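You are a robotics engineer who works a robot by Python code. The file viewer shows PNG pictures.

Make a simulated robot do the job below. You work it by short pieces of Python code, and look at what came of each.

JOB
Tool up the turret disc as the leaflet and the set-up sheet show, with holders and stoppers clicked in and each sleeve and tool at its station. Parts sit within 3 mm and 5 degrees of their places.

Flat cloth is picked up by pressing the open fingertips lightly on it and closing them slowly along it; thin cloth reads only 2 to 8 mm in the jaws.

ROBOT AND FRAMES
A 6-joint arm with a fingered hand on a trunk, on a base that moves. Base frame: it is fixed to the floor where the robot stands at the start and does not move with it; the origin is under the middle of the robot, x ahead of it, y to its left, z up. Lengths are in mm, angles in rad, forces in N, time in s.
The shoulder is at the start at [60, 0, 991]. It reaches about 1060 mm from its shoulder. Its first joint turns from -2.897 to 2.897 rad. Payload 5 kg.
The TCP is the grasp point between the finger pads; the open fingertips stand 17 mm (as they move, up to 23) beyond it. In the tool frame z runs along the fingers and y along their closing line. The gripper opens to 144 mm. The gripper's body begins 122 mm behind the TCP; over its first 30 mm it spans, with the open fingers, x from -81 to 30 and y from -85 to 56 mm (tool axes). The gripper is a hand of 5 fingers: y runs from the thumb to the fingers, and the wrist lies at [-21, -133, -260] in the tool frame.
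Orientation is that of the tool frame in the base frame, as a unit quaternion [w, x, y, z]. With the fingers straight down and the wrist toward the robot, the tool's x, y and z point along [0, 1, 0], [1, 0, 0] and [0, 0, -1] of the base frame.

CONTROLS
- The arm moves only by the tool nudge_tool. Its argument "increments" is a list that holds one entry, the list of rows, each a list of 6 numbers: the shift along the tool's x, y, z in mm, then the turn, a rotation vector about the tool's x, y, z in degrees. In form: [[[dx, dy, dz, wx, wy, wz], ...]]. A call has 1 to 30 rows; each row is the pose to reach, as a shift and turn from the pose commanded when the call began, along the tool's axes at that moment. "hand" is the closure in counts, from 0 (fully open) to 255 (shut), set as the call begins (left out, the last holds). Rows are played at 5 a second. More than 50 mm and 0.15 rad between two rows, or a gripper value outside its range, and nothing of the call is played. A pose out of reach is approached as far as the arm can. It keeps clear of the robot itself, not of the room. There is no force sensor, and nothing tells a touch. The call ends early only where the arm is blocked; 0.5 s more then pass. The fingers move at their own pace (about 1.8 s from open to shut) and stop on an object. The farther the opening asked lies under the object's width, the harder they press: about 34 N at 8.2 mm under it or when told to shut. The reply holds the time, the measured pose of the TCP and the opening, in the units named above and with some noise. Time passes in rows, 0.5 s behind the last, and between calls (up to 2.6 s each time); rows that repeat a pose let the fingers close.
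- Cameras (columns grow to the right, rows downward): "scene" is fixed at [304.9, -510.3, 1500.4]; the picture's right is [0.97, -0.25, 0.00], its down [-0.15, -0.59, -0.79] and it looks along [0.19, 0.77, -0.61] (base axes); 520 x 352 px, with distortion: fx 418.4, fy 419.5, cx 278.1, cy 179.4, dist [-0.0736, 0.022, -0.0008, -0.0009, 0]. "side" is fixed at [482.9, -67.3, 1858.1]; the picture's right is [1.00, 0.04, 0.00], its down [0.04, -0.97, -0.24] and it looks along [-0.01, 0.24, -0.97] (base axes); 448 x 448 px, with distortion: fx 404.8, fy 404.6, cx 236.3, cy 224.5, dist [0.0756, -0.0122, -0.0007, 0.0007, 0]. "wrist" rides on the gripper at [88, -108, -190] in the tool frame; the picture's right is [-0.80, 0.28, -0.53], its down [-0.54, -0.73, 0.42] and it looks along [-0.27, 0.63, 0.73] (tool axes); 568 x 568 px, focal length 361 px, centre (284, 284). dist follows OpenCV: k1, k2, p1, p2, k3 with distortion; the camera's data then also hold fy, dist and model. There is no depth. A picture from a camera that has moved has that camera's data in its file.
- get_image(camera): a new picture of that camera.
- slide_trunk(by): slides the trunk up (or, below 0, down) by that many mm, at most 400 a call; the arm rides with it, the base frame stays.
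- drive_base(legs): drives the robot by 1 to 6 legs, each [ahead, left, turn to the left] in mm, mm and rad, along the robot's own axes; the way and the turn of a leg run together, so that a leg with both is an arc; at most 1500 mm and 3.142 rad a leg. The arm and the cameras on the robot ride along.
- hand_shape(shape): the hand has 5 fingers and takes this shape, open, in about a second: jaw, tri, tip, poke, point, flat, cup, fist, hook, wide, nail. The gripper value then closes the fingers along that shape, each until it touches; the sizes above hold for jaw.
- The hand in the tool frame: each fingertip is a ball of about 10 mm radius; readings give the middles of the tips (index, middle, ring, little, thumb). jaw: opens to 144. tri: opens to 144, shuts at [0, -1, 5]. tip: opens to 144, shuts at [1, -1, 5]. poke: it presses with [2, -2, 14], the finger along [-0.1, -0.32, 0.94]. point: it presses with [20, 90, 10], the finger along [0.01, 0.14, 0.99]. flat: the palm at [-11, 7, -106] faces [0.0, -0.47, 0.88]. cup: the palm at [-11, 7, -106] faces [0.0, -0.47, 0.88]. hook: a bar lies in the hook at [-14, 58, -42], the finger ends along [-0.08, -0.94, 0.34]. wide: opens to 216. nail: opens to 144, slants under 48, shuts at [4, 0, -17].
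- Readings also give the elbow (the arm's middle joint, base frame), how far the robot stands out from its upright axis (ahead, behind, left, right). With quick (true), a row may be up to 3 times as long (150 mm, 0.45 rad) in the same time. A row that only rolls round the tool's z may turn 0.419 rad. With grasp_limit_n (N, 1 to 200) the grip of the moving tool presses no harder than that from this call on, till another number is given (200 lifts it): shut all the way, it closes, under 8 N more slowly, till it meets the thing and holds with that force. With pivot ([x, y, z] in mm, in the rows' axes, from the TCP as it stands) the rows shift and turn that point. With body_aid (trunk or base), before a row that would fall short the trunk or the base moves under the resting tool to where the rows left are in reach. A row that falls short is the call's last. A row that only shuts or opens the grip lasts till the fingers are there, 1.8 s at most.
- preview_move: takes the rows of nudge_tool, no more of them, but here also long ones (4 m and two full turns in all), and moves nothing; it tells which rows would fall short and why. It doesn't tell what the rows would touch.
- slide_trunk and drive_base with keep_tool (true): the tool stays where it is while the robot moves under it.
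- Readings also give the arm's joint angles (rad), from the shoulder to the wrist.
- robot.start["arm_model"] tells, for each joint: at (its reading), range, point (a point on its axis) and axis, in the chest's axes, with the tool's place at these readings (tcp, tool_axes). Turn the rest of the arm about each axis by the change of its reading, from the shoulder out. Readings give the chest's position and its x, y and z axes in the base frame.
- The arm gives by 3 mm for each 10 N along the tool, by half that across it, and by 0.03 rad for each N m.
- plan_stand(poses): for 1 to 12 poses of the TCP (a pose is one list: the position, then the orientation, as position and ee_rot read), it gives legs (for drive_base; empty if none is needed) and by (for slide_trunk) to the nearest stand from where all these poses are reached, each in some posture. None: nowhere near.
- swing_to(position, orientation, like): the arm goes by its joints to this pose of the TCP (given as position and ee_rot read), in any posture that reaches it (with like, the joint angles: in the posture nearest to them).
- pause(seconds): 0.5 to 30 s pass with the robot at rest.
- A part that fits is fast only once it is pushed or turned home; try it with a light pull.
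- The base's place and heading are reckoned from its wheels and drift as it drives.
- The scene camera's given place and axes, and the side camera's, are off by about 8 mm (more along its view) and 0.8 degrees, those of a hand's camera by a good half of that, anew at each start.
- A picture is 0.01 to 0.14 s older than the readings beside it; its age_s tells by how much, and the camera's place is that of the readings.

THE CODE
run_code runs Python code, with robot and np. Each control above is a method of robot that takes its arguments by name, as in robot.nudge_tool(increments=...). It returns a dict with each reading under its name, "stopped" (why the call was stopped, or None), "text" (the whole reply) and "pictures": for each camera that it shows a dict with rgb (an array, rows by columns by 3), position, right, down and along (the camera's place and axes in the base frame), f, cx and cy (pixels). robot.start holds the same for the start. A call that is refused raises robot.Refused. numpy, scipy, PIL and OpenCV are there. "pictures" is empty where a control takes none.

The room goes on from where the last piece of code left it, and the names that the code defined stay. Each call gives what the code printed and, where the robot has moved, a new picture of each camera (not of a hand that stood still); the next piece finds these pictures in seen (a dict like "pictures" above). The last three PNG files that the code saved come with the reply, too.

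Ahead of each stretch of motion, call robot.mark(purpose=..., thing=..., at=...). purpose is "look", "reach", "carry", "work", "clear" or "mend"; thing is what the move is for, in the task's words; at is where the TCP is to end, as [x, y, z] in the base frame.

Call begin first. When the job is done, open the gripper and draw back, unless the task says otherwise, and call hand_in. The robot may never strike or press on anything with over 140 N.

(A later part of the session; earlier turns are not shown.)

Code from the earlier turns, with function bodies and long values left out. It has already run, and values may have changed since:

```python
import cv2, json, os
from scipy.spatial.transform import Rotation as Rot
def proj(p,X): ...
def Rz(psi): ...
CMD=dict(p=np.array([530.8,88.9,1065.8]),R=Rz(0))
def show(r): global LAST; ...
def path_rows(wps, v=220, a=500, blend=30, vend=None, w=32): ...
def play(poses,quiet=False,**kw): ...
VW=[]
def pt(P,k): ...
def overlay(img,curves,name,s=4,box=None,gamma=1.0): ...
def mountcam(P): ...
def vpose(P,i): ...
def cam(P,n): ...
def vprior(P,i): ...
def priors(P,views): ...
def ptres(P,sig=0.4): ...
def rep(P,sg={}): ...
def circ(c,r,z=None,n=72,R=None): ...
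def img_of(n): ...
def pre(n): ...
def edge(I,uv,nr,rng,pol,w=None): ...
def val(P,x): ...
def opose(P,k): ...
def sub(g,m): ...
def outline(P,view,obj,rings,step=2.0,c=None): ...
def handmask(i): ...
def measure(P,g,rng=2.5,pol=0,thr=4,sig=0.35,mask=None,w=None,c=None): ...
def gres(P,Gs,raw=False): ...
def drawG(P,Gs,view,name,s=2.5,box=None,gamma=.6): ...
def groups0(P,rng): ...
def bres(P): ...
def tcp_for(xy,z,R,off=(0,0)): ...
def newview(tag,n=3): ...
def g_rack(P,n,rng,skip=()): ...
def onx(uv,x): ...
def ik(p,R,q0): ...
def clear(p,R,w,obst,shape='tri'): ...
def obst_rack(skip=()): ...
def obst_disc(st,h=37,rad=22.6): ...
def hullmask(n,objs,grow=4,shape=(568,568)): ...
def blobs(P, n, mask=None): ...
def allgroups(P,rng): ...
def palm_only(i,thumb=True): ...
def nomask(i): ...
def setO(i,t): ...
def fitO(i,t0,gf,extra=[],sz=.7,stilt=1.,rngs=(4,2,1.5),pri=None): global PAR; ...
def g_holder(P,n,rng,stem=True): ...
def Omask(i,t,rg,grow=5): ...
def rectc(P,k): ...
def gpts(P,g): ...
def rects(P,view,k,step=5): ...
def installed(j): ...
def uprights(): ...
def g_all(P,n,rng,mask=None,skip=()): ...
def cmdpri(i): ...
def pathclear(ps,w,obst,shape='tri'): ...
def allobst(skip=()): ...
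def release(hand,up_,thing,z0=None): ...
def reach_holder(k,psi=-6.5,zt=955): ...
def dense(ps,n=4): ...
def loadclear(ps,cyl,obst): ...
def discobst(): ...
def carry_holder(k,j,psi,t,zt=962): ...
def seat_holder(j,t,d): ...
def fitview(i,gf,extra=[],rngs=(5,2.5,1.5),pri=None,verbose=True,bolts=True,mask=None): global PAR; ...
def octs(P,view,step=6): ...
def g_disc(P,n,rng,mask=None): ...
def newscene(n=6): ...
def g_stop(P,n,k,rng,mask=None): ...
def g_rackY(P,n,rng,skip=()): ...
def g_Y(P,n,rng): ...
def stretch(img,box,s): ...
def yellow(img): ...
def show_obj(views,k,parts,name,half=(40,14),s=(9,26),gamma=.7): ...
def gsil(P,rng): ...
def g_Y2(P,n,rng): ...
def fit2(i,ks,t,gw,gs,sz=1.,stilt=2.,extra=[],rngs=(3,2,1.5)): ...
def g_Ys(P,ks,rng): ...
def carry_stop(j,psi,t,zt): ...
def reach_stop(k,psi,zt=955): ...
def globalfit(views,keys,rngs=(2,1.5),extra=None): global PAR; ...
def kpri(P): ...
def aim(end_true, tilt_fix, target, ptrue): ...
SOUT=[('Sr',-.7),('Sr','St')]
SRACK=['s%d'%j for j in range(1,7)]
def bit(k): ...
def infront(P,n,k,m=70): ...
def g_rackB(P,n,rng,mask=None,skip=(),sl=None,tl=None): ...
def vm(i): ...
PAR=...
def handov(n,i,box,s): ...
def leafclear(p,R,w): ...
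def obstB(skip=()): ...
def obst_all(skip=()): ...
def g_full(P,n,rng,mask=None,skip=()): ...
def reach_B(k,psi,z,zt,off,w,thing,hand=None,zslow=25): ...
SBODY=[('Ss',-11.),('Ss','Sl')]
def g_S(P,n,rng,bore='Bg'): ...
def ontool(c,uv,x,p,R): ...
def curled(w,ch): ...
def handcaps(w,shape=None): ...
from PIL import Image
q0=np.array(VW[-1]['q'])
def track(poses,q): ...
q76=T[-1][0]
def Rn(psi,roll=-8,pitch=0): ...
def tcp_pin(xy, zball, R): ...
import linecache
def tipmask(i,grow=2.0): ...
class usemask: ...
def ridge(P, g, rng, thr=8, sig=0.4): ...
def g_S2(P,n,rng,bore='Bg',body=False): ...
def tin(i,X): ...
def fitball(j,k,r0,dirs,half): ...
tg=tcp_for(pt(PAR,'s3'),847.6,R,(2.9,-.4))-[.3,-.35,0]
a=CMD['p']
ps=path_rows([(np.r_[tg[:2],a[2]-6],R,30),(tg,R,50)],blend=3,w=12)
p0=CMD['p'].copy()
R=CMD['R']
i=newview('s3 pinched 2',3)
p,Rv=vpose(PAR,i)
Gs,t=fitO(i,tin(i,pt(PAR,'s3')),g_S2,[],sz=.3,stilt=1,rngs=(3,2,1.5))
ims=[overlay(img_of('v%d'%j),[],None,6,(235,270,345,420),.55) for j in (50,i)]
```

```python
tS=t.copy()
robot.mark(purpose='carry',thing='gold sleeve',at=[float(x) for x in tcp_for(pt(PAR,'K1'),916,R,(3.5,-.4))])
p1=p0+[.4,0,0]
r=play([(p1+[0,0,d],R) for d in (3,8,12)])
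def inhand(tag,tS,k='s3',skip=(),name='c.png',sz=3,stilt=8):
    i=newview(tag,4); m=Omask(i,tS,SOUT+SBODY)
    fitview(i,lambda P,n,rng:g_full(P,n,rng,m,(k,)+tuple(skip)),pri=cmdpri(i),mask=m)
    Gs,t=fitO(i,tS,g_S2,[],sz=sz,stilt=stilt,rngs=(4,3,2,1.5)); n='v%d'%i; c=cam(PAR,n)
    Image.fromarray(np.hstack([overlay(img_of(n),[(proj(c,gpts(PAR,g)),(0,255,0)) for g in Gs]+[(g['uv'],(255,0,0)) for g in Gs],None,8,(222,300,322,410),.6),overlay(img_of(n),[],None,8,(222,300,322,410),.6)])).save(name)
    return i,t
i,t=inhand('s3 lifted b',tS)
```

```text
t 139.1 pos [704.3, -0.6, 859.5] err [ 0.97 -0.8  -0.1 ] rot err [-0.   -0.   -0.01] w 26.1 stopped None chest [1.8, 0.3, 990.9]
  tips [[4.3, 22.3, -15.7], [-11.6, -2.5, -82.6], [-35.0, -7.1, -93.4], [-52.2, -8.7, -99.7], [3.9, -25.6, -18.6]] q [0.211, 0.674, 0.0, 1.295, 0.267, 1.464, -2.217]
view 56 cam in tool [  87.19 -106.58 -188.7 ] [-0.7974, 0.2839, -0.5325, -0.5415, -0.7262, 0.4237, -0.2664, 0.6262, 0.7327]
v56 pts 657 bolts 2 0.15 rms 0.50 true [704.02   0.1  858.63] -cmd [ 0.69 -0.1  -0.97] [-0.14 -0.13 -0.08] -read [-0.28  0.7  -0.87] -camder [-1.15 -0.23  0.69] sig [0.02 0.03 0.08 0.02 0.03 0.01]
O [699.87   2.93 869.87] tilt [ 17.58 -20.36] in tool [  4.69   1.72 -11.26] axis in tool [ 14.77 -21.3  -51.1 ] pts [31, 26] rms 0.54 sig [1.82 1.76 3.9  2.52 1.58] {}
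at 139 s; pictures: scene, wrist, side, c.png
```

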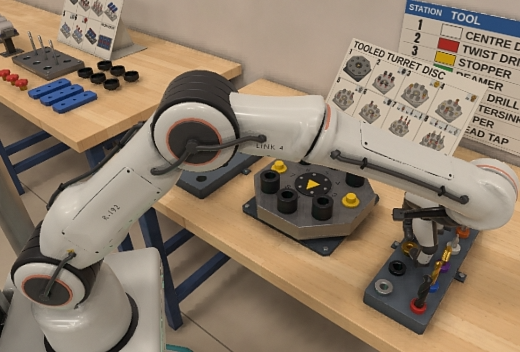

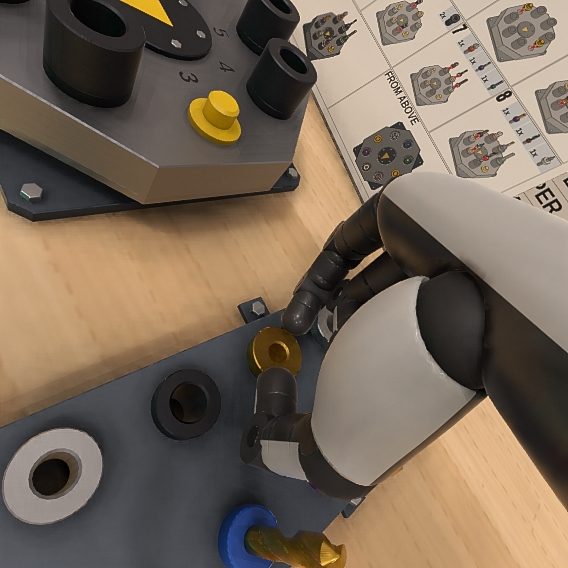

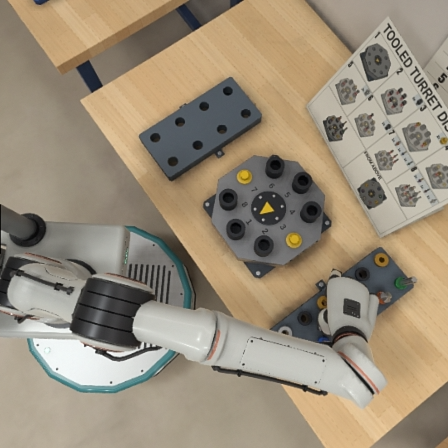

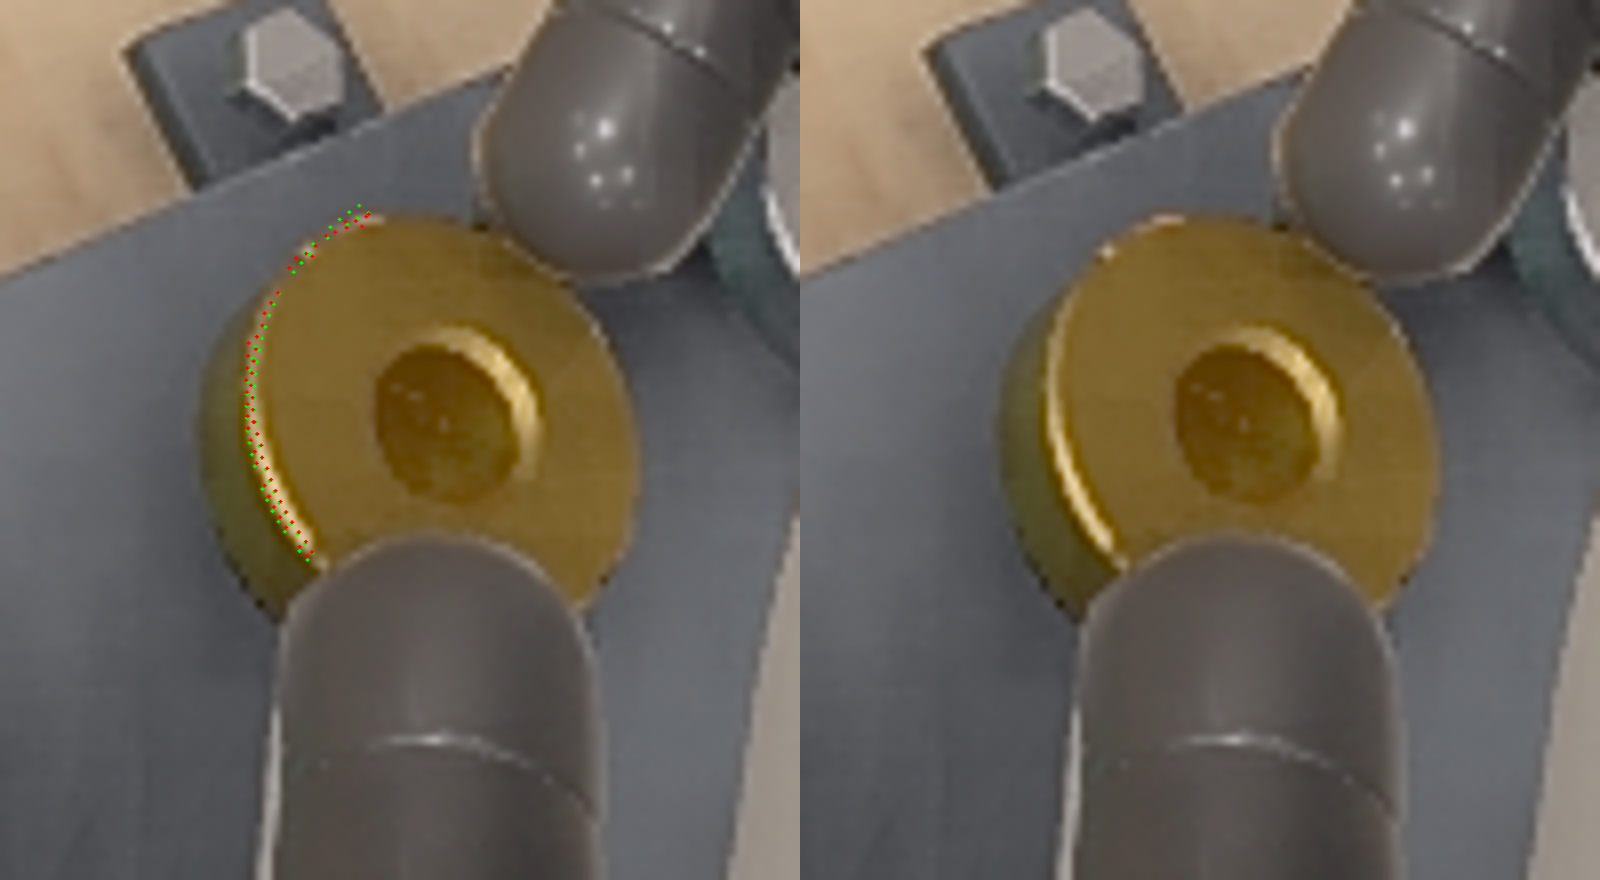

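```python
Gs,t=fitO(i,tin(i,pt(PAR,'s3')+[0,0,4]),g_S2,[],sz=3,stilt=4,rngs=(3,2,1.5)); n='v%d'%i; c=cam(PAR,n)
a=overlay(img_of(n),[(proj(c,gpts(PAR,g)),(0,255,0)) for g in Gs]+[(g['uv'],(255,0,0)) for g in Gs],None,8,(222,300,322,410),.6)
ims=[overlay(img_of('v%d'%j),[],None,22,(274,305,314,345),.5) for j in (53,i)]
Image.fromarray(np.hstack([a]+ims)).save('c.png')
print({k:round(float(v),1) for k,v in PAR.items() if k.startswith(('B','rB','q')) and not k.startswith('v')})
```

```text
O [698.8    1.04 868.77] tilt [-1.32 -1.43] in tool [  5.27  -0.38 -10.16] axis in tool [  1.55   0.83 -57.27] pts [25, 30, 20, 19] rms 0.33 sig [0.69 0.67 1.3  1.12 0.9 ] {}
{'Bg': 6.0, 'Bs': 7.5, 'Bb': 8.9}
at 139 s; pictures: none, as the robot has not moved
```

View /workdir/runs/start0/c.png

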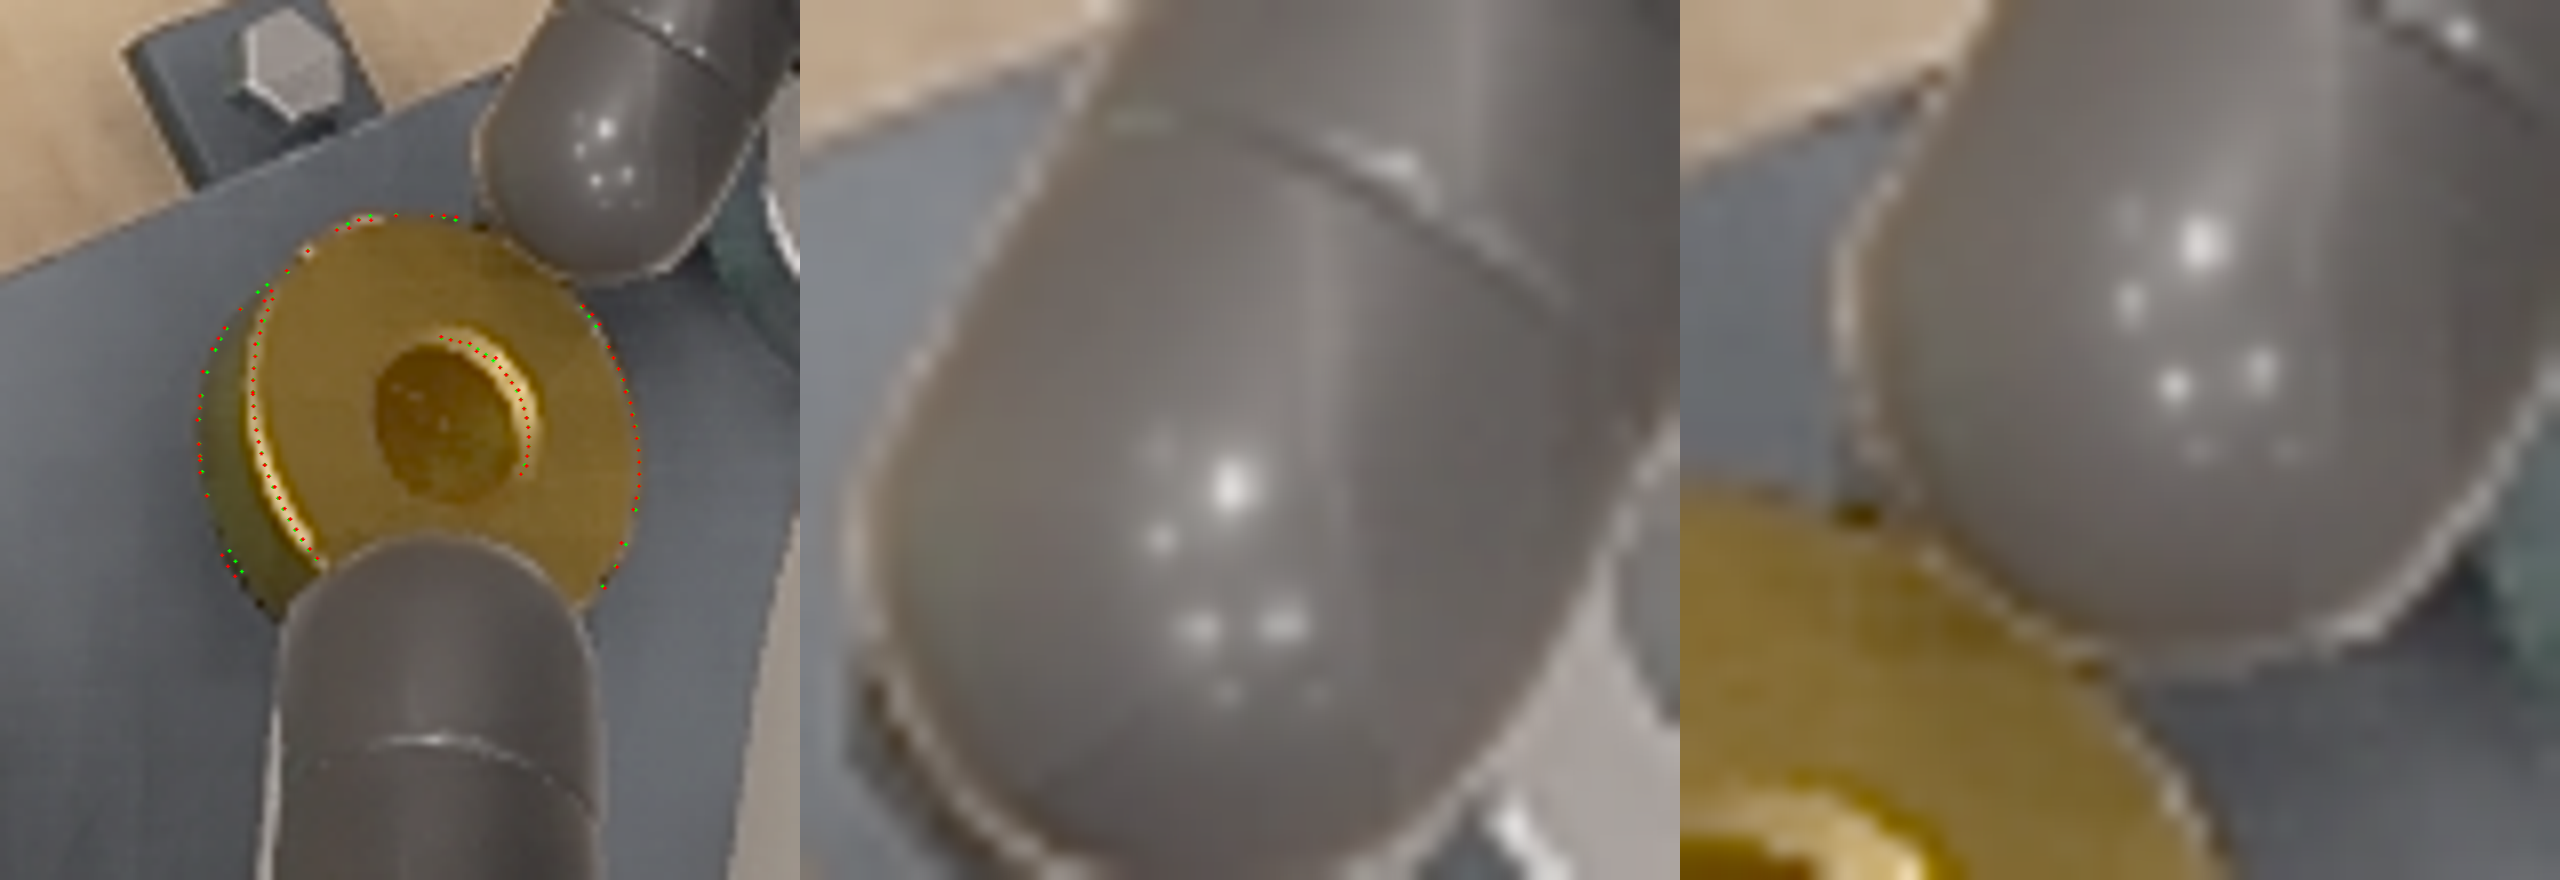

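```python
SHAPE='tri'
for k in SRACK:
    out=[]
    for psi in range(-70,135,3):
        R=Rz(psi); tg=tcp_for(pt(PAR,k),870.2,R,(0,1.5))
        cl=min(clear(tg,R,40,obst_all((k,))),clear(tg,R,28,obst_all((k,))))
        if cl[0]>2.5:
            q,c,s=ik(tg,R,q76 if psi>30 else q0); out.append((psi,cl[0],cl[1],int(leafclear(tg,R,40)),round(s)))
    print(k,out)
```

```text
s1 [(80, 2.9, 's2', 288, 81), (83, 4.6, 's2', 290, 79), (86, 6.2, 's2', 292, 78), (89, 7.8, 's2', 293, 77), (92, 9.5, 's2', 292, 76), (95, 11.1, 's2', 291, 74), (98, 10.0, 't1b', 290, 73), (101, 7.2, 't1b', 290, 72), (104, 4.4, 't1b', 289, 70)]
s2 [(-22, 2.9, 't2', 261, 38), (-19, 4.5, 't2', 259, 35), (-16, 3.6, 't2b', 257, 33), (80, 3.0, 's3', 231, 75), (83, 4.6, 's3', 233, 74), (86, 6.2, 's3', 235, 72), (89, 7.9, 's3', 237, 71), (92, 9.5, 's3', 238, 69), (95, 11.1, 's3', 237, 68), (98, 12.6, 's3', 236, 66), (101, 10.6, 't2b', 235, 64), (104, 7.9, 't2b', 234, 62), (107, 5.3, 't2b', 234, 60), (110, 2.9, 't2b', 234, 58)]
s3 [(-22, 2.8, 't3b', 205, 44), (-19, 5.0, 't3', 203, 42), (-16, 3.7, 't3b', 201, 39), (80, 2.9, 's4', 175, 67), (83, 4.5, 's4', 177, 66), (86, 6.2, 's4', 179, 64), (89, 7.8, 's4', 181, 62), (92, 9.5, 's4', 183, 60), (95, 11.1, 's4', 185, 58), (98, 12.6, 's4', 184, 55), (101, 13.1, 't3b', 183, 53), (104, 10.8, 't3b', 182, 50), (107, 8.4, 't3b', 182, 47), (110, 6.2, 't3b', 181, 44), (113, 4.1, 't3b', 181, 40)]
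s4 [(-22, 3.7, 't4', 152, 51), (-19, 5.3, 't4', 151, 48), (-16, 7.2, 't4', 148, 46), (-13, 6.6, 't5b', 146, 44), (-10, 4.6, 't5b', 144, 43), (-7, 3.0, 't5b', 142, 42), (80, 3.0, 's5', 122, 56), (83, 4.6, 's5', 123, 53), (86, 6.3, 's5', 125, 51), (89, 7.9, 's5', 126, 48), (92, 9.6, 's5', 127, 44), (95, 11.2, 's5', 129, 40), (98, 12.7, 's5', 131, 36), (101, 14.2, 's5', 131, 30), (104, 14.8, 't4b', 131, 24), (107, 12.8, 't4b', 130, 14), (110, 10.9, 't4b', 130, 0), (113, 9.3, 't4b', 130, 0), (116, 7.8, 't4b', 130, 0), (119, 6.6, 't4b', 130, 0), (122, 5.7, 't4b', 131, 0), (125, 5.1, 't4b', 132, 0), (128, 4.9, 't4b', 133, 0), (131, 5.0, 't4b', 134, 0), (134, 5.5, 't4b', 136, 0)]
s5 [(-16, 3.2, 't5b', 99, 53), (-13, 6.1, 't5b', 97, 51), (-10, 7.6, 's6', 96, 50), (-7, 6.1, 's6', 95, 49), (-4, 4.7, 's6', 93, 48), (-1, 3.4, 's6', 91, 48), (80, 3.4, 's6', 70, 35), (83, 5.1, 's6', 71, 29), (86, 6.7, 's6', 72, 21), (89, 8.4, 's6', 73, 0), (92, 10.0, 's6', 74, 0), (95, 11.6, 's6', 75, 0), (98, 11.4, 't5b', 77, 0), (101, 9.3, 't5b', 78, 0), (104, 7.3, 't5b', 80, 0), (107, 5.3, 't5b', 79, 0), (110, 3.6, 't5b', 78, 0)]
s6 [(-22, 3.0, 't6b', 62, 56), (-19, 3.3, 't6b', 60, 56), (59, 3.7, 't6b', 21, 37), (62, 4.9, 's5', 19, 32), (65, 6.2, 's5', 18, 26), (68, 7.6, 's5', 17, 16), (71, 9.0, 's5', 16, 0), (74, 10.5, 's5', 16, 0), (77, 12.1, 's5', 17, 0), (80, 13.7, 's5', 18, 0), (83, 15.3, 's5', 19, 0), (86, 17.0, 's5', 20, 0), (89, 18.6, 's5', 21, 0), (92, 17.9, 't6b', 22, 0), (95, 15.1, 't6b', 23, 0), (98, 12.3, 't6b', 24, 0), (101, 9.5, 't6b', 26, 0), (104, 6.8, 't6b', 27, 0), (107, 4.2, 't6b', 29, 0)]
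at 139 s; pictures: none, as the robot has not moved
```

```python
SHAPE='nail'
a=CMD['p'].copy(); R0=CMD['R']; R=Rz(98); tg=tcp_for(pt(PAR,'s3'),869.8,R,(0,1.0))-[.5,-.2,0]
robot.mark(purpose='mend',thing='gold sleeve',at=[float(tg[0]),float(tg[1]),958.])
r=play([(a-[0,0,3],R0),(a-[0,0,6],R0)])
p=CMD['p'].copy()
ps=[(p,R0)]+path_rows([(p+[0,0,45],R0),(np.r_[tg[:2],958],R)],v=170,w=40)
print(pathclear(dense(ps),42,obst_all(('s3',))))
r=play(ps,hand=180)
r=robot.hand_shape(shape='tri'); show(r); SHAPE='tri'
ps=path_rows([(tg+[0,0,45],R,90),(tg+[0,0,16],R,120),(tg,R,60)],blend=10)
print([round(p[2]) for p,_ in ps],pathclear(dense(ps),40,obst_all(('s3',))))
for z,w in ((958,143),(940,125),(925,110),(910,90),(895,70),(885,55)): print(z,w,clear(np.r_[tg[:2],z],R,w,obst_all(('s3',))))
```

```text
t 140.0 pos [703.3, 0.0, 854.9] err [-0.03 -0.2   1.3 ] rot err [-0.   -0.   -0.14] w 25.3 stopped None chest [1.8, 0.3, 991.0]
  tips [[4.3, 22.3, -15.7], [-11.6, -2.5, -82.6], [-35.0, -7.1, -93.4], [-52.2, -8.7, -99.7], [3.1, -25.6, -18.0]] q [0.211, 0.679, 0.0, 1.299, 0.274, 1.457, -2.22]
(9.0, 't2b')
t 143.1 pos [699.8, -1.5, 957.8] err [-0.16 -0.87 -0.2 ] rot err [ 0.11  0.01 -0.2 ] w 42.3 stopped None chest [1.8, 0.3, 990.9]
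  tips [[3.1, 31.5, -15.8], [-11.9, -5.3, -67.0], [-35.0, -9.6, -79.1], [-50.6, -10.7, -87.9], [1.7, -33.1, -18.1]] q [0.19, 0.787, 0.0, 0.864, -0.103, 2.1, -2.599]
t 144.0 pos [699.8, -1.5, 957.9] err [-0.16 -0.87 -0.1 ] rot err [ 0.11  0.12 -0.2 ] w 136.7 stopped None chest [1.8, 0.3, 991.0]
  tips [[11.6, 80.1, 4.6], [-12.5, 77.6, 6.0], [-35.0, -9.6, -79.1], [-50.6, -10.7, -87.9], [0.9, -81.1, 2.8]] q [0.19, 0.789, 0.0, 0.86, -0.105, 2.103, -2.599]
[950, 934, 916, 894, 877, 870] (13.0, 's4')
958 143 (17.9, 't2b')
940 125 (7.1, 't2b')
925 110 (7.3, 't2b')
910 90 (8.0, 't2b')
895 70 (14.9, 't3b')
885 55 (15.9, 't3b')
at 144 s; pictures: scene, wrist, side
```

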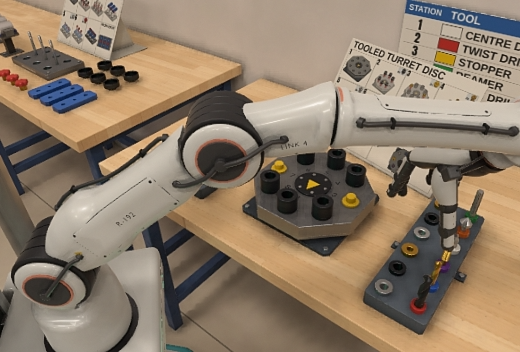

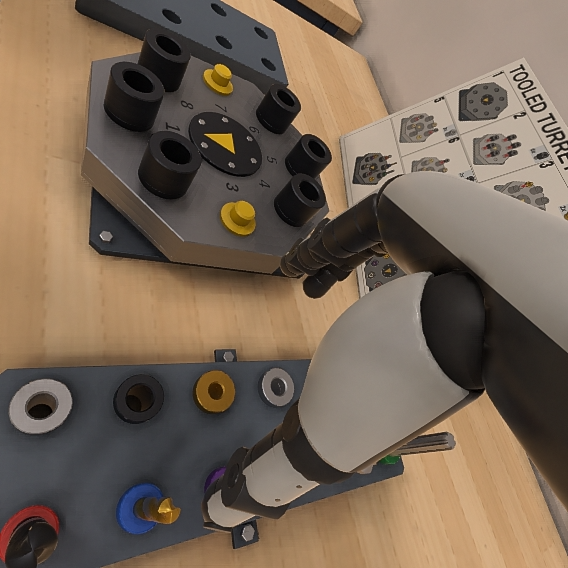

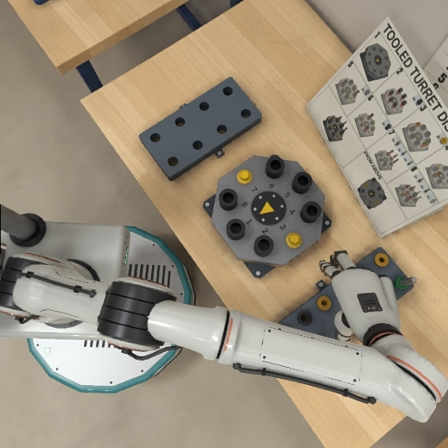

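```python
for j in (42,43,44,45,48,49,50,54,55):
    v=VW[j]; p,Rv=vpose(PAR,j); Rc=v['cmd']['R']
    print(j,v['tag'],'rot err in tool (true)',np.degrees(Rot.from_matrix(Rc.T@Rv).as_rotvec()),'(read)',np.degrees(Rot.from_matrix(Rc.T@v['R']).as_rotvec()),'tilt',np.degrees(Rv[2,:2]),'tips z',(p+v['tips'][[0,1,4]]@Rv.T)[:,2])
```

```text
42 around s3 rot err in tool (true) [0.09 0.13 0.16] (read) [ 0.14 -0.18  0.24] tilt [ 0.13 -0.09] tips z [876.26 877.11 878.32]
43 down s3 rot err in tool (true) [-0.27  0.24  0.19] (read) [-0.32  0.04  0.24] tilt [0.24 0.27] tips z [864.12 864.92 865.78]
44 grasp s3 rot err in tool (true) [0.03 0.08 0.22] (read) [ 0.07 -0.09  0.07] tilt [ 0.08 -0.03] tips z [864.47 865.13 866.07]
45 lift s3 rot err in tool (true) [0.13 0.16 0.19] (read) [ 0.05 -0.25  0.07] tilt [ 0.16 -0.13] tips z [910.45 911.88 912.5 ]
48 over s3 nail rot err in tool (true) [ 0.26 -0.1  -0.13] (read) [ 0.14  0.25 -0.24] tilt [-8.08 -0.28] tips z [878.02 930.76 879.59]
49 at s3 nail rot err in tool (true) [ 0.13 -0.03  0.09] (read) [0.04 0.26 0.01] tilt [-8.01 -0.12] tips z [865.02 917.65 866.42]
50 s3 pinched rot err in tool (true) [ 0.3  -0.05  0.07] (read) [ 0.15  0.25 -0.11] tilt [-8.02 -0.29] tips z [864.74 919.29 866.9 ]
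54 at s3 nail 2 rot err in tool (true) [ 0.01 -0.17  0.11] (read) [-0.1   0.13  0.14] tilt [-0.17 -0.01] tips z [863.59 914.44 865.69]
55 s3 pinched 2 rot err in tool (true) [ 0.12 -0.26  0.07] (read) [ 0.   -0.    0.01] tilt [-0.26 -0.12] tips z [863.46 930.28 865.46]
at 144 s; pictures: none, as the robot has not moved
```

```python
def Rp(psi,pitch=-1.2): return Rz(psi)@Rot.from_euler('x',pitch,degrees=True).as_matrix()
R=Rp(98); tg=tcp_for(pt(PAR,'s3'),869.4,R,(0.3,1.0))-[.3,-.2,0]
zs_=[954,948,940,931,919,905,891,880,873,869.4]
ps=[(np.r_[tg[:2],z],R) for z in zs_]
robot.mark(purpose='mend',thing='gold sleeve',at=[float(x) for x in tg])
r=play(ps,hand=183)
i=newview('at s3 tri',3); Gs=fitview(i,g_full,pri=cmdpri(i)); p,Rv=vpose(PAR,i); print('s3 in tool',Rv.T@(pt(PAR,'s3')-p))
def diag(j):
    v=VW[j]; p,Rv=vpose(PAR,j); Rc=v['cmd']['R']
    print('rot err in tool',np.degrees(Rot.from_matrix(Rc.T@Rv).as_rotvec()),'(read)',np.degrees(Rot.from_matrix(Rc.T@v['R']).as_rotvec()),'tips z',(p+v['tips'][[0,1,4]]@Rv.T)[:,2])
diag(i)
Image.fromarray(overlay(img_of('v%d'%i),[],None,7,(215,280,345,430),.6)).save('c.png')
```

```text
t 146.5 pos [701.2, -0.3, 870.3] err [0.74 0.28 0.9 ] rot err [-0.06  0.14 -0.32] w 38.0 stopped None chest [1.6, 0.4, 991.1]
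  tips [[12.4, 30.1, 6.3], [-12.1, 31.4, 5.9], [-35.8, -10.3, -79.6], [-52.1, -11.2, -87.8], [-0.6, -28.9, 3.6]] q [0.195, 0.829, 0.0, 1.012, 0.017, 1.89, -2.599]
view 57 cam in tool [  86.45 -107.48 -190.28] [-0.797, 0.285, -0.5326, -0.5427, -0.7249, 0.4242, -0.2652, 0.6271, 0.7324]
v57 pts 961 bolts 4 0.25 rms 0.50 true [700.97  -0.15 871.12] -cmd [0.51 0.44 1.72] [-0.18  0.07 -0.3 ] -read [-0.23  0.15  0.82] -camder [-1.3  -0.48  0.73] sig [0.02 0.03 0.06 0.02 0.03 0.01]
s3 in tool [0.59 0.26 7.64]
rot err in tool [0.17 0.09 0.3 ] (read) [0.04 0.15 0.32] tips z [865.38 865.76 866.99]
at 147 s; pictures: scene, wrist, side, c.png
```

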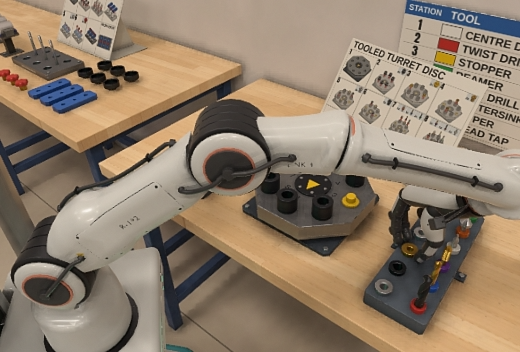

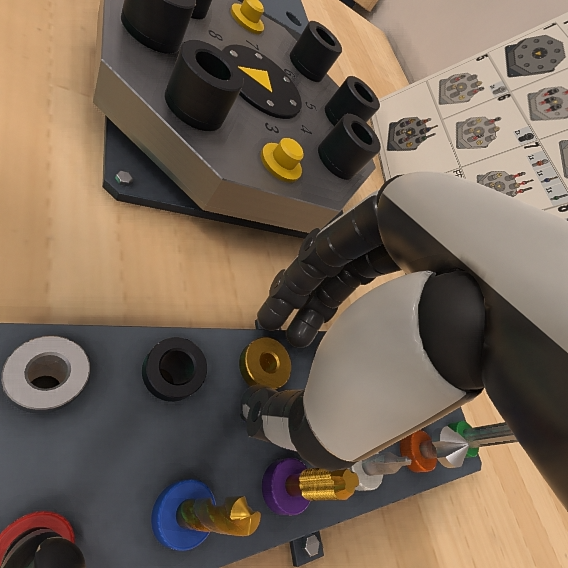

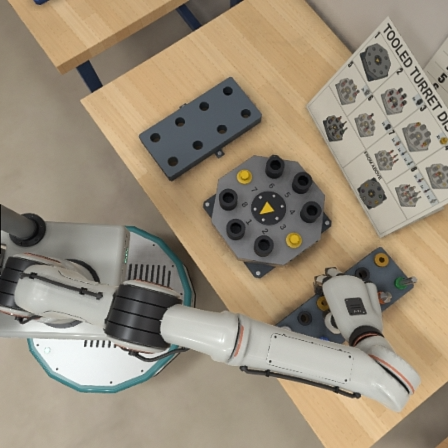

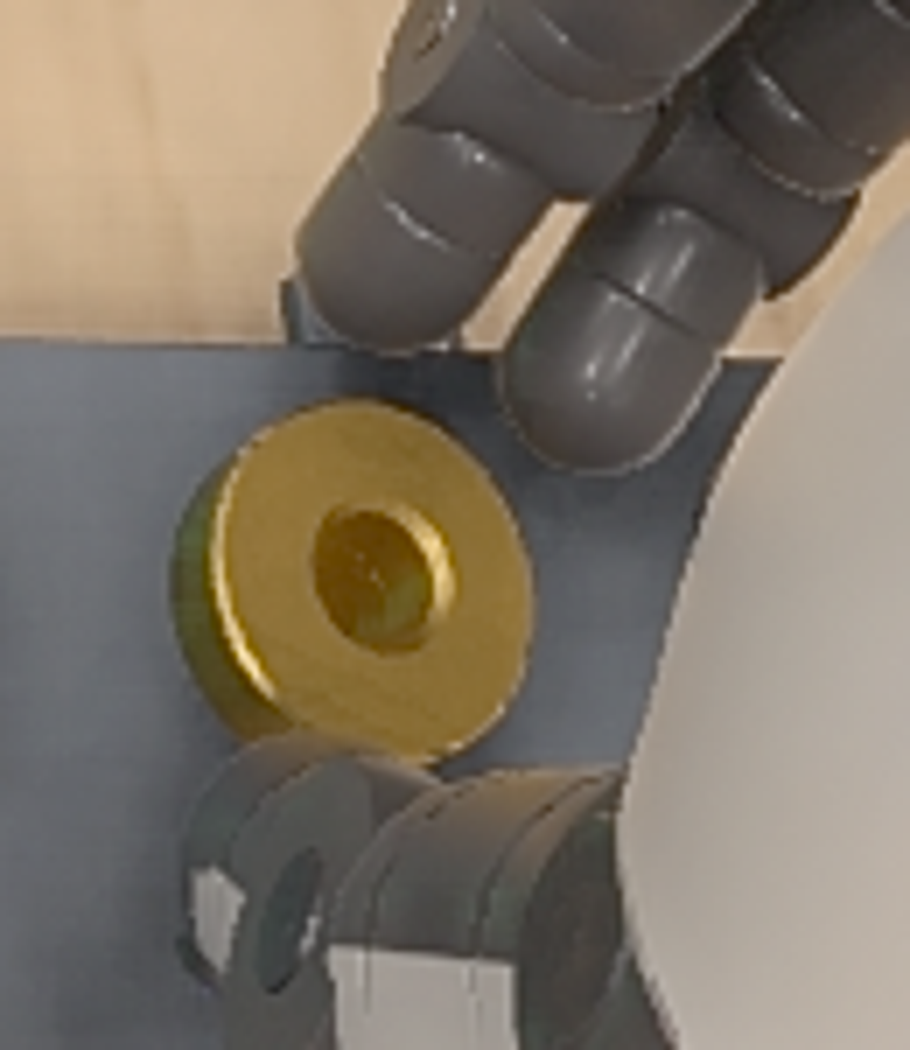

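```python
R=Rp(98,-.4); p0=CMD['p']+[0,0,-.2]
r=play([(p0,R)]*4,hand=226)
i=newview('s3 tri gripped',3); Gs=fitview(i,g_full,pri=cmdpri(i)); diag(i)
def tipmask(i,grow=2.0):
    v=VW[i]; m=palm_only(i).copy(); mc=mountcam(PAR); T=v['tips']; I=lambda x:tuple(int(round(u)) for u in x)
    L=((0,9.3,[2,24,-5]),(4,11.,[0,-28,-6])) if T[1][2]<-40 else ((0,9.3,[0,17,-13]),(1,9.3,[0,17,-13]),(4,11.,[0,-11,-25]),(4,12.,[-8,-11,-28]))
    for k,rad,back in L:
        for t in np.linspace(0,1,8):
            X=T[k]+t*np.array(back); d=(X-mc['position'])@mc['along']; cv2.circle(m,I(proj(mc,X)[0]),int(rad*mc['f']/d*1.04+grow+.5),1,-1)
    return m
Gs,t=fitO(i,tin(i,pt(PAR,'s3')),g_S2,[],sz=.3,stilt=1,rngs=(3,2,1.5))
Image.fromarray(overlay(img_of('v%d'%i),[],None,7,(215,280,345,430),.6)).save('c.png')
```

```text
t 147.8 pos [701.9, -1.7, 870.7] err [ 1.44 -1.12  1.5 ] rot err [-0.15 -0.27 -0.21] w 24.1 stopped None chest [1.6, 0.1, 991.0]
  tips [[11.6, 23.1, 4.9], [-12.5, 21.0, 3.6], [-35.5, -9.3, -88.5], [-51.7, -10.0, -96.8], [1.1, -21.1, 4.3]] q [0.194, 0.824, 0.0, 1.016, 0.012, 1.878, -2.595]
view 58 cam in tool [  85.41 -107.09 -190.67] [-0.7962, 0.2843, -0.5341, -0.5434, -0.7243, 0.4243, -0.2662, 0.6281, 0.7312]
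v58 pts 944 bolts 5 0.15 rms 0.50 true [702.13  -2.38 871.54] -cmd [ 1.67 -1.8   2.34] [-0.19 -0.33 -0.11] -read [ 0.23 -0.68  0.84] -camder [-2.06 -2.12  0.1 ] sig [0.02 0.03 0.06 0.02 0.03 0.01]
rot err in tool [ 0.24 -0.31  0.1 ] (read) [ 0.19 -0.25  0.2 ] tips z [866.64 868.06 867.17]
O [700.45  -0.07 863.51] tilt [0.23 0.13] in tool [1.39 2.5  8.03] axis in tool [ -0.4   -0.08 -57.3 ] pts [15, 26, 20, 21] rms 0.37 sig [0.14 0.23 0.3  0.76 0.67] {}
at 148 s; pictures: scene, wrist, side, c.png
```

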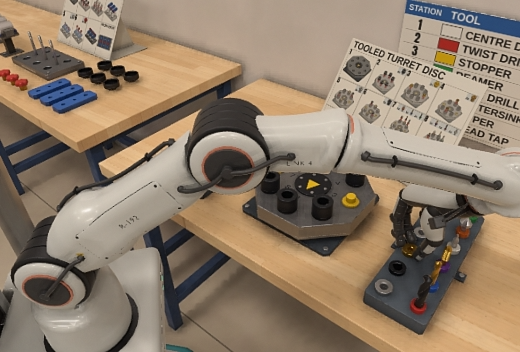

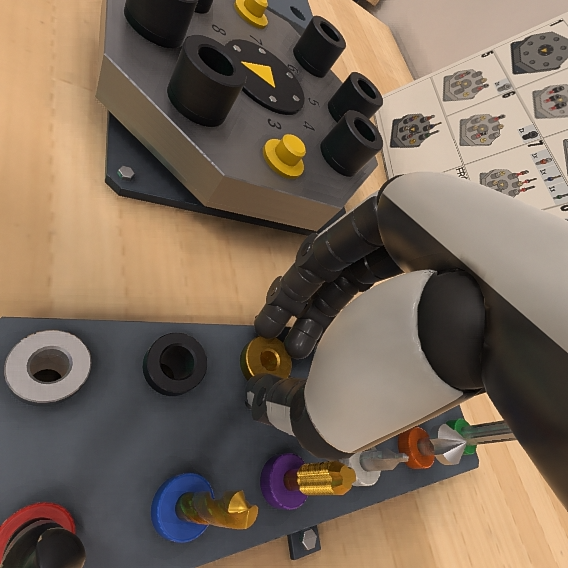

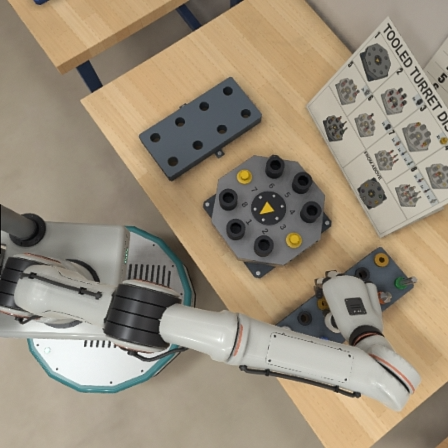

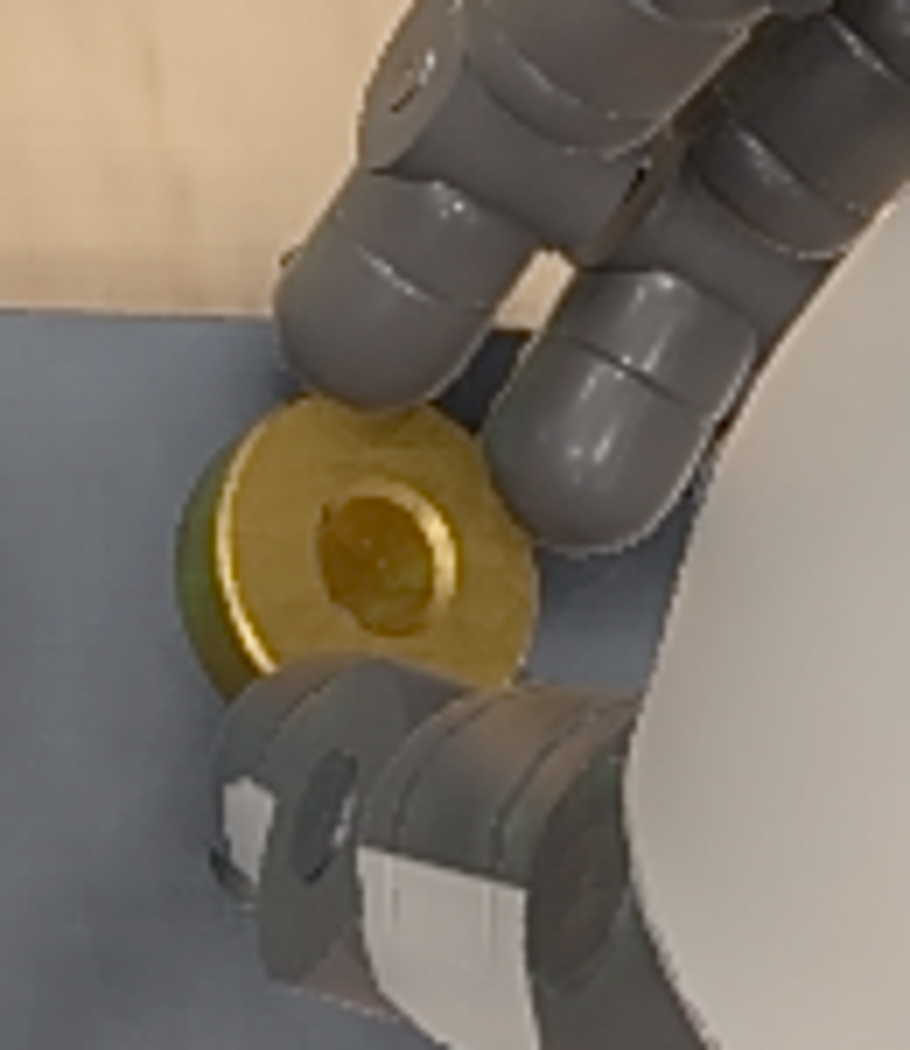

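```python
tS=t.copy(); R=CMD['R']; p1=CMD['p']+[1.2,-1.6,0]
r=play([(p1+[0,0,d],R) for d in (2,6,11)])
i=newview('s3 tri lifted',4); m=Omask(i,tS,SOUT+SBODY)
fitview(i,lambda P,n,rng:g_full(P,n,rng,m,('s3',)),pri=cmdpri(i),mask=m); diag(i)
Image.fromarray(np.hstack([overlay(img_of('v%d'%j),[],None,6,(215,280,345,430),.6) for j in (i-1,i)])).save('c.png')
```

```text
t 148.9 pos [701.9, -3.4, 879.5] err [ 0.24 -1.22 -0.7 ] rot err [0.16 0.21 0.03] w 20.4 stopped None chest [0.7, 0.7, 991.2]
  tips [[12.4, 16.9, 3.5], [-13.3, 20.0, 5.1], [-36.4, -6.3, -93.4], [-51.7, -8.7, -99.9], [1.5, -12.0, 1.0]] q [0.195, 0.824, 0.0, 0.997, 0.0, 1.906, -2.599]
view 59 cam in tool [  86.73 -106.71 -188.62] [-0.7943, 0.2841, -0.537, -0.544, -0.7261, 0.4206, -0.2704, 0.6262, 0.7313]
v59 pts 909 bolts 5 0.14 rms 0.50 true [702.35  -2.62 878.71] -cmd [ 0.69 -0.43 -1.49] [-0.03 -0.12 -0.04] -read [ 0.45  0.78 -0.79] -camder [-1.53 -0.5   0.35] sig [0.03 0.03 0.07 0.02 0.03 0.01]
rot err in tool [ 0.05 -0.11  0.04] (read) [-0.19  0.19 -0.02] tips z [875.29 873.76 877.63]
at 149 s; pictures: scene, wrist, side, c.png
```

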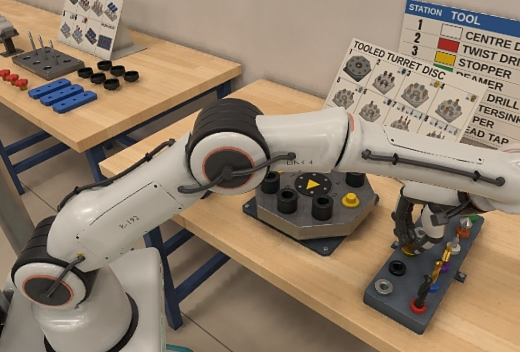

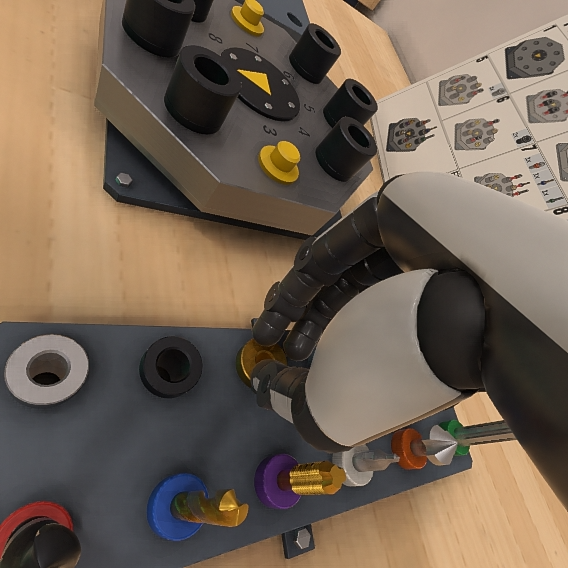

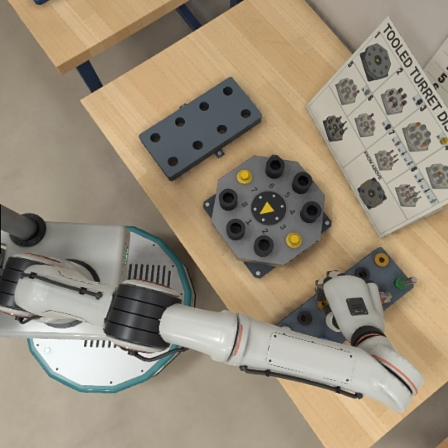

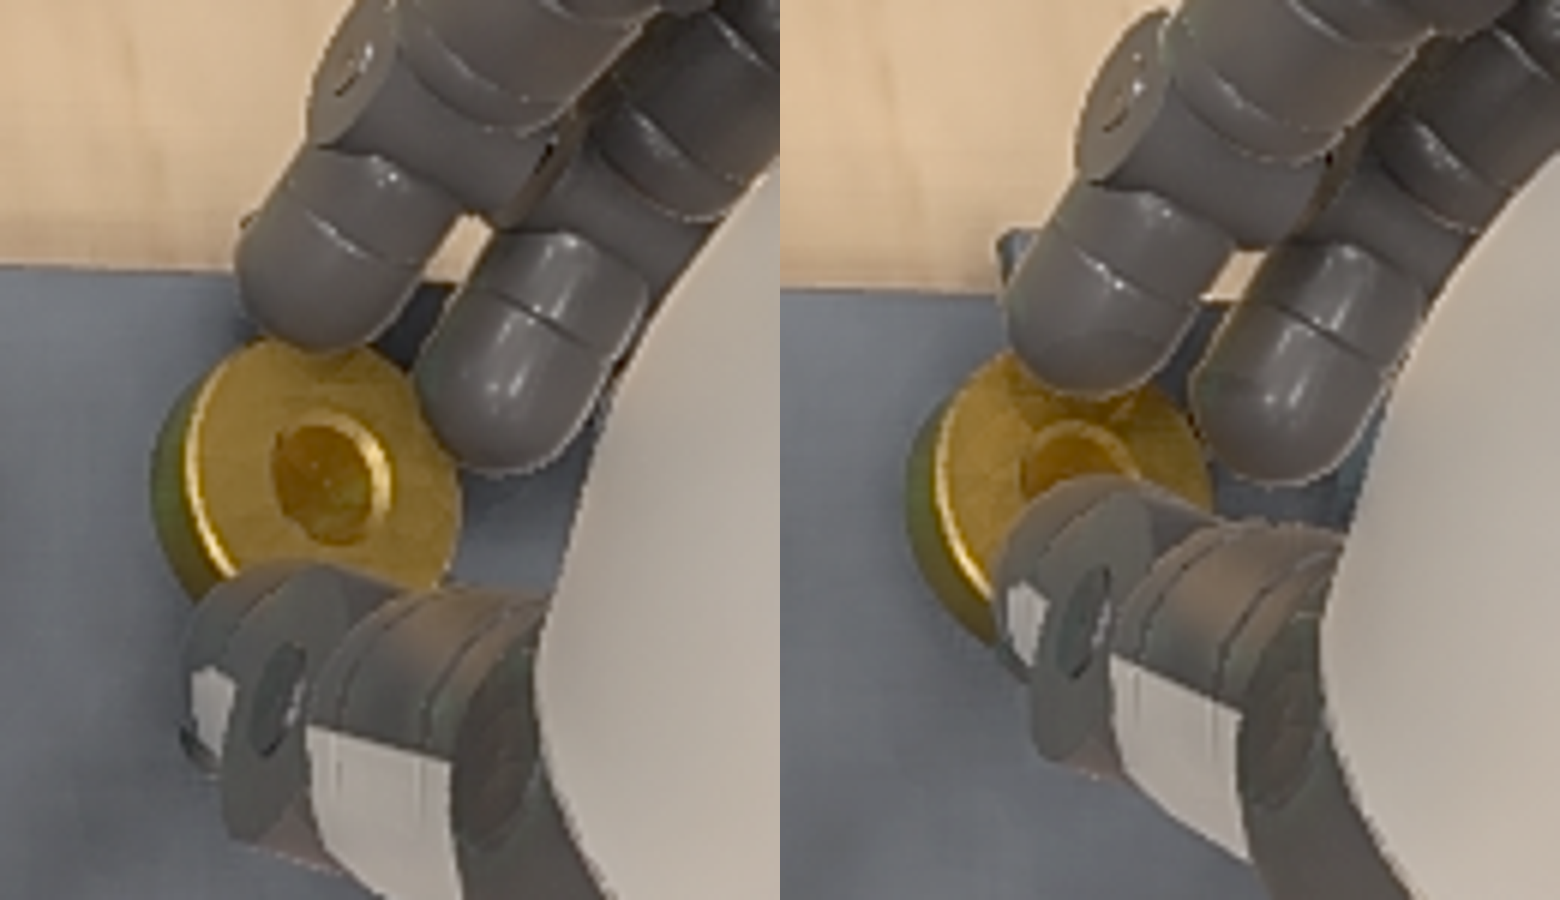

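```python
R0=CMD['R']; R=Rz(76); tg=tcp_for(pt(PAR,'s3'),852.9,R,(4.2,-.5))-[.6,-.2,0]
robot.mark(purpose='mend',thing='gold sleeve',at=[float(x) for x in tg])
p=CMD['p'].copy()
ps=path_rows([(p+[0,0,40],R0),(np.r_[tg[:2],958],R)],v=170,w=40)
print(pathclear(dense(ps),40,obst_all(('s3',))))
sched=[(954,128),(948,112),(940,96),(930,80),(918,64),(904,50),(889,44),(874,42),(863,42),(856,42),(852.9,42)]
for z,w in sched:
    SHAPE='tri' if w>45 else 'nail'; print(z,w,clear(np.r_[tg[:2],z],R,w,obst_all(('s3',))),end='; ')
SHAPE='tri'
r=play(ps,hand=183)
r=robot.hand_shape(shape='nail'); show(r); SHAPE='nail'
r=play([(np.r_[tg[:2],z],R) for z in (955,950,944,936,927,916,903,889,875,864,856.5,852.9)],hand=179)
i=newview('at s3 nail mid',3); Gs=fitview(i,g_full,pri=cmdpri(i)); diag(i)
Gs,t=fitO(i,tin(i,pt(PAR,'s3')),g_S2,[],sz=.3,stilt=1,rngs=(3,2,1.5))
```

```text
(15.4, 't3b')
954 128 (16.3, 't2b'); 948 112 (16.1, 't2b'); 940 96 (18.4, 't2b'); 930 80 (21.4, 't2b'); 918 64 (21.7, 't2b'); 904 50 (25.2, 't2b'); 889 44 (12.9, 't2b'); 874 42 (12.7, 't2b'); 863 42 (9.3, 't2b'); 856 42 (8.4, 't2b'); 852.9 42 (8.4, 't2b'); t 150.5 pos [703.9, -0.6, 958.4] err [-0.02 -0.43  0.4 ] rot err [-0.1   0.13 -0.14] w 40.7 stopped None chest [0.3, 0.6, 991.3]
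  tips [[13.3, 30.2, 6.0], [-13.0, 30.7, 6.4], [-34.8, -10.3, -79.1], [-52.2, -11.9, -88.3], [-0.3, -31.1, 3.7]] q [0.211, 0.611, 0.0, 1.152, 0.148, 1.674, -2.162]
t 151.4 pos [704.2, -0.8, 958.1] err [ 0.28 -0.63  0.1 ] rot err [-0.24 -0.09  0.11] w 131.7 stopped None chest [0.4, 0.6, 991.3]
  tips [[0.7, 79.7, 3.8], [-12.9, -6.1, -63.2], [-34.8, -10.3, -79.1], [-52.2, -11.9, -88.3], [0.4, -82.2, 2.8]] q [0.211, 0.609, 0.0, 1.154, 0.15, 1.67, -2.168]
t 154.3 pos [704.5, -1.2, 852.9] err [ 0.58 -1.03  0.  ] rot err [-0.24 -0.09  0.11] w 40.9 stopped None chest [0.4, 0.5, 991.3]
  tips [[2.1, 31.1, -15.7], [-11.5, -6.7, -66.9], [-34.8, -10.3, -79.1], [-51.3, -11.7, -88.0], [2.9, -33.2, -18.5]] q [0.211, 0.681, 0.0, 1.299, 0.274, 1.454, -2.222]
view 60 cam in tool [  87.81 -107.74 -190.62] [-0.7985, 0.2821, -0.5319, -0.5401, -0.7261, 0.4256, -0.2661, 0.6271, 0.7321]
v60 pts 721 bolts 2 0.24 rms 0.57 true [704.41  -1.06 852.56] -cmd [ 0.49 -0.9  -0.34] [-0.18 -0.21 -0.06] -read [-0.09  0.14 -0.34] -camder [ 0.01 -0.04 -0.75] sig [0.02 0.03 0.08 0.02 0.04 0.01]
rot err in tool [ 0.13 -0.25  0.06] (read) [ 0.21 -0.14 -0.11] tips z [868.18 919.52 871.12]
O [700.34   0.67 863.46] tilt [-0.86 -0.22] in tool [  4.33   0.66 -10.93] axis in tool [  0.17   0.66 -57.3 ] pts [34, 45, 21, 30] rms 0.44 sig [0.17 0.17 0.29 0.69 0.53] {}
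at 154 s; pictures: scene, wrist, side
```

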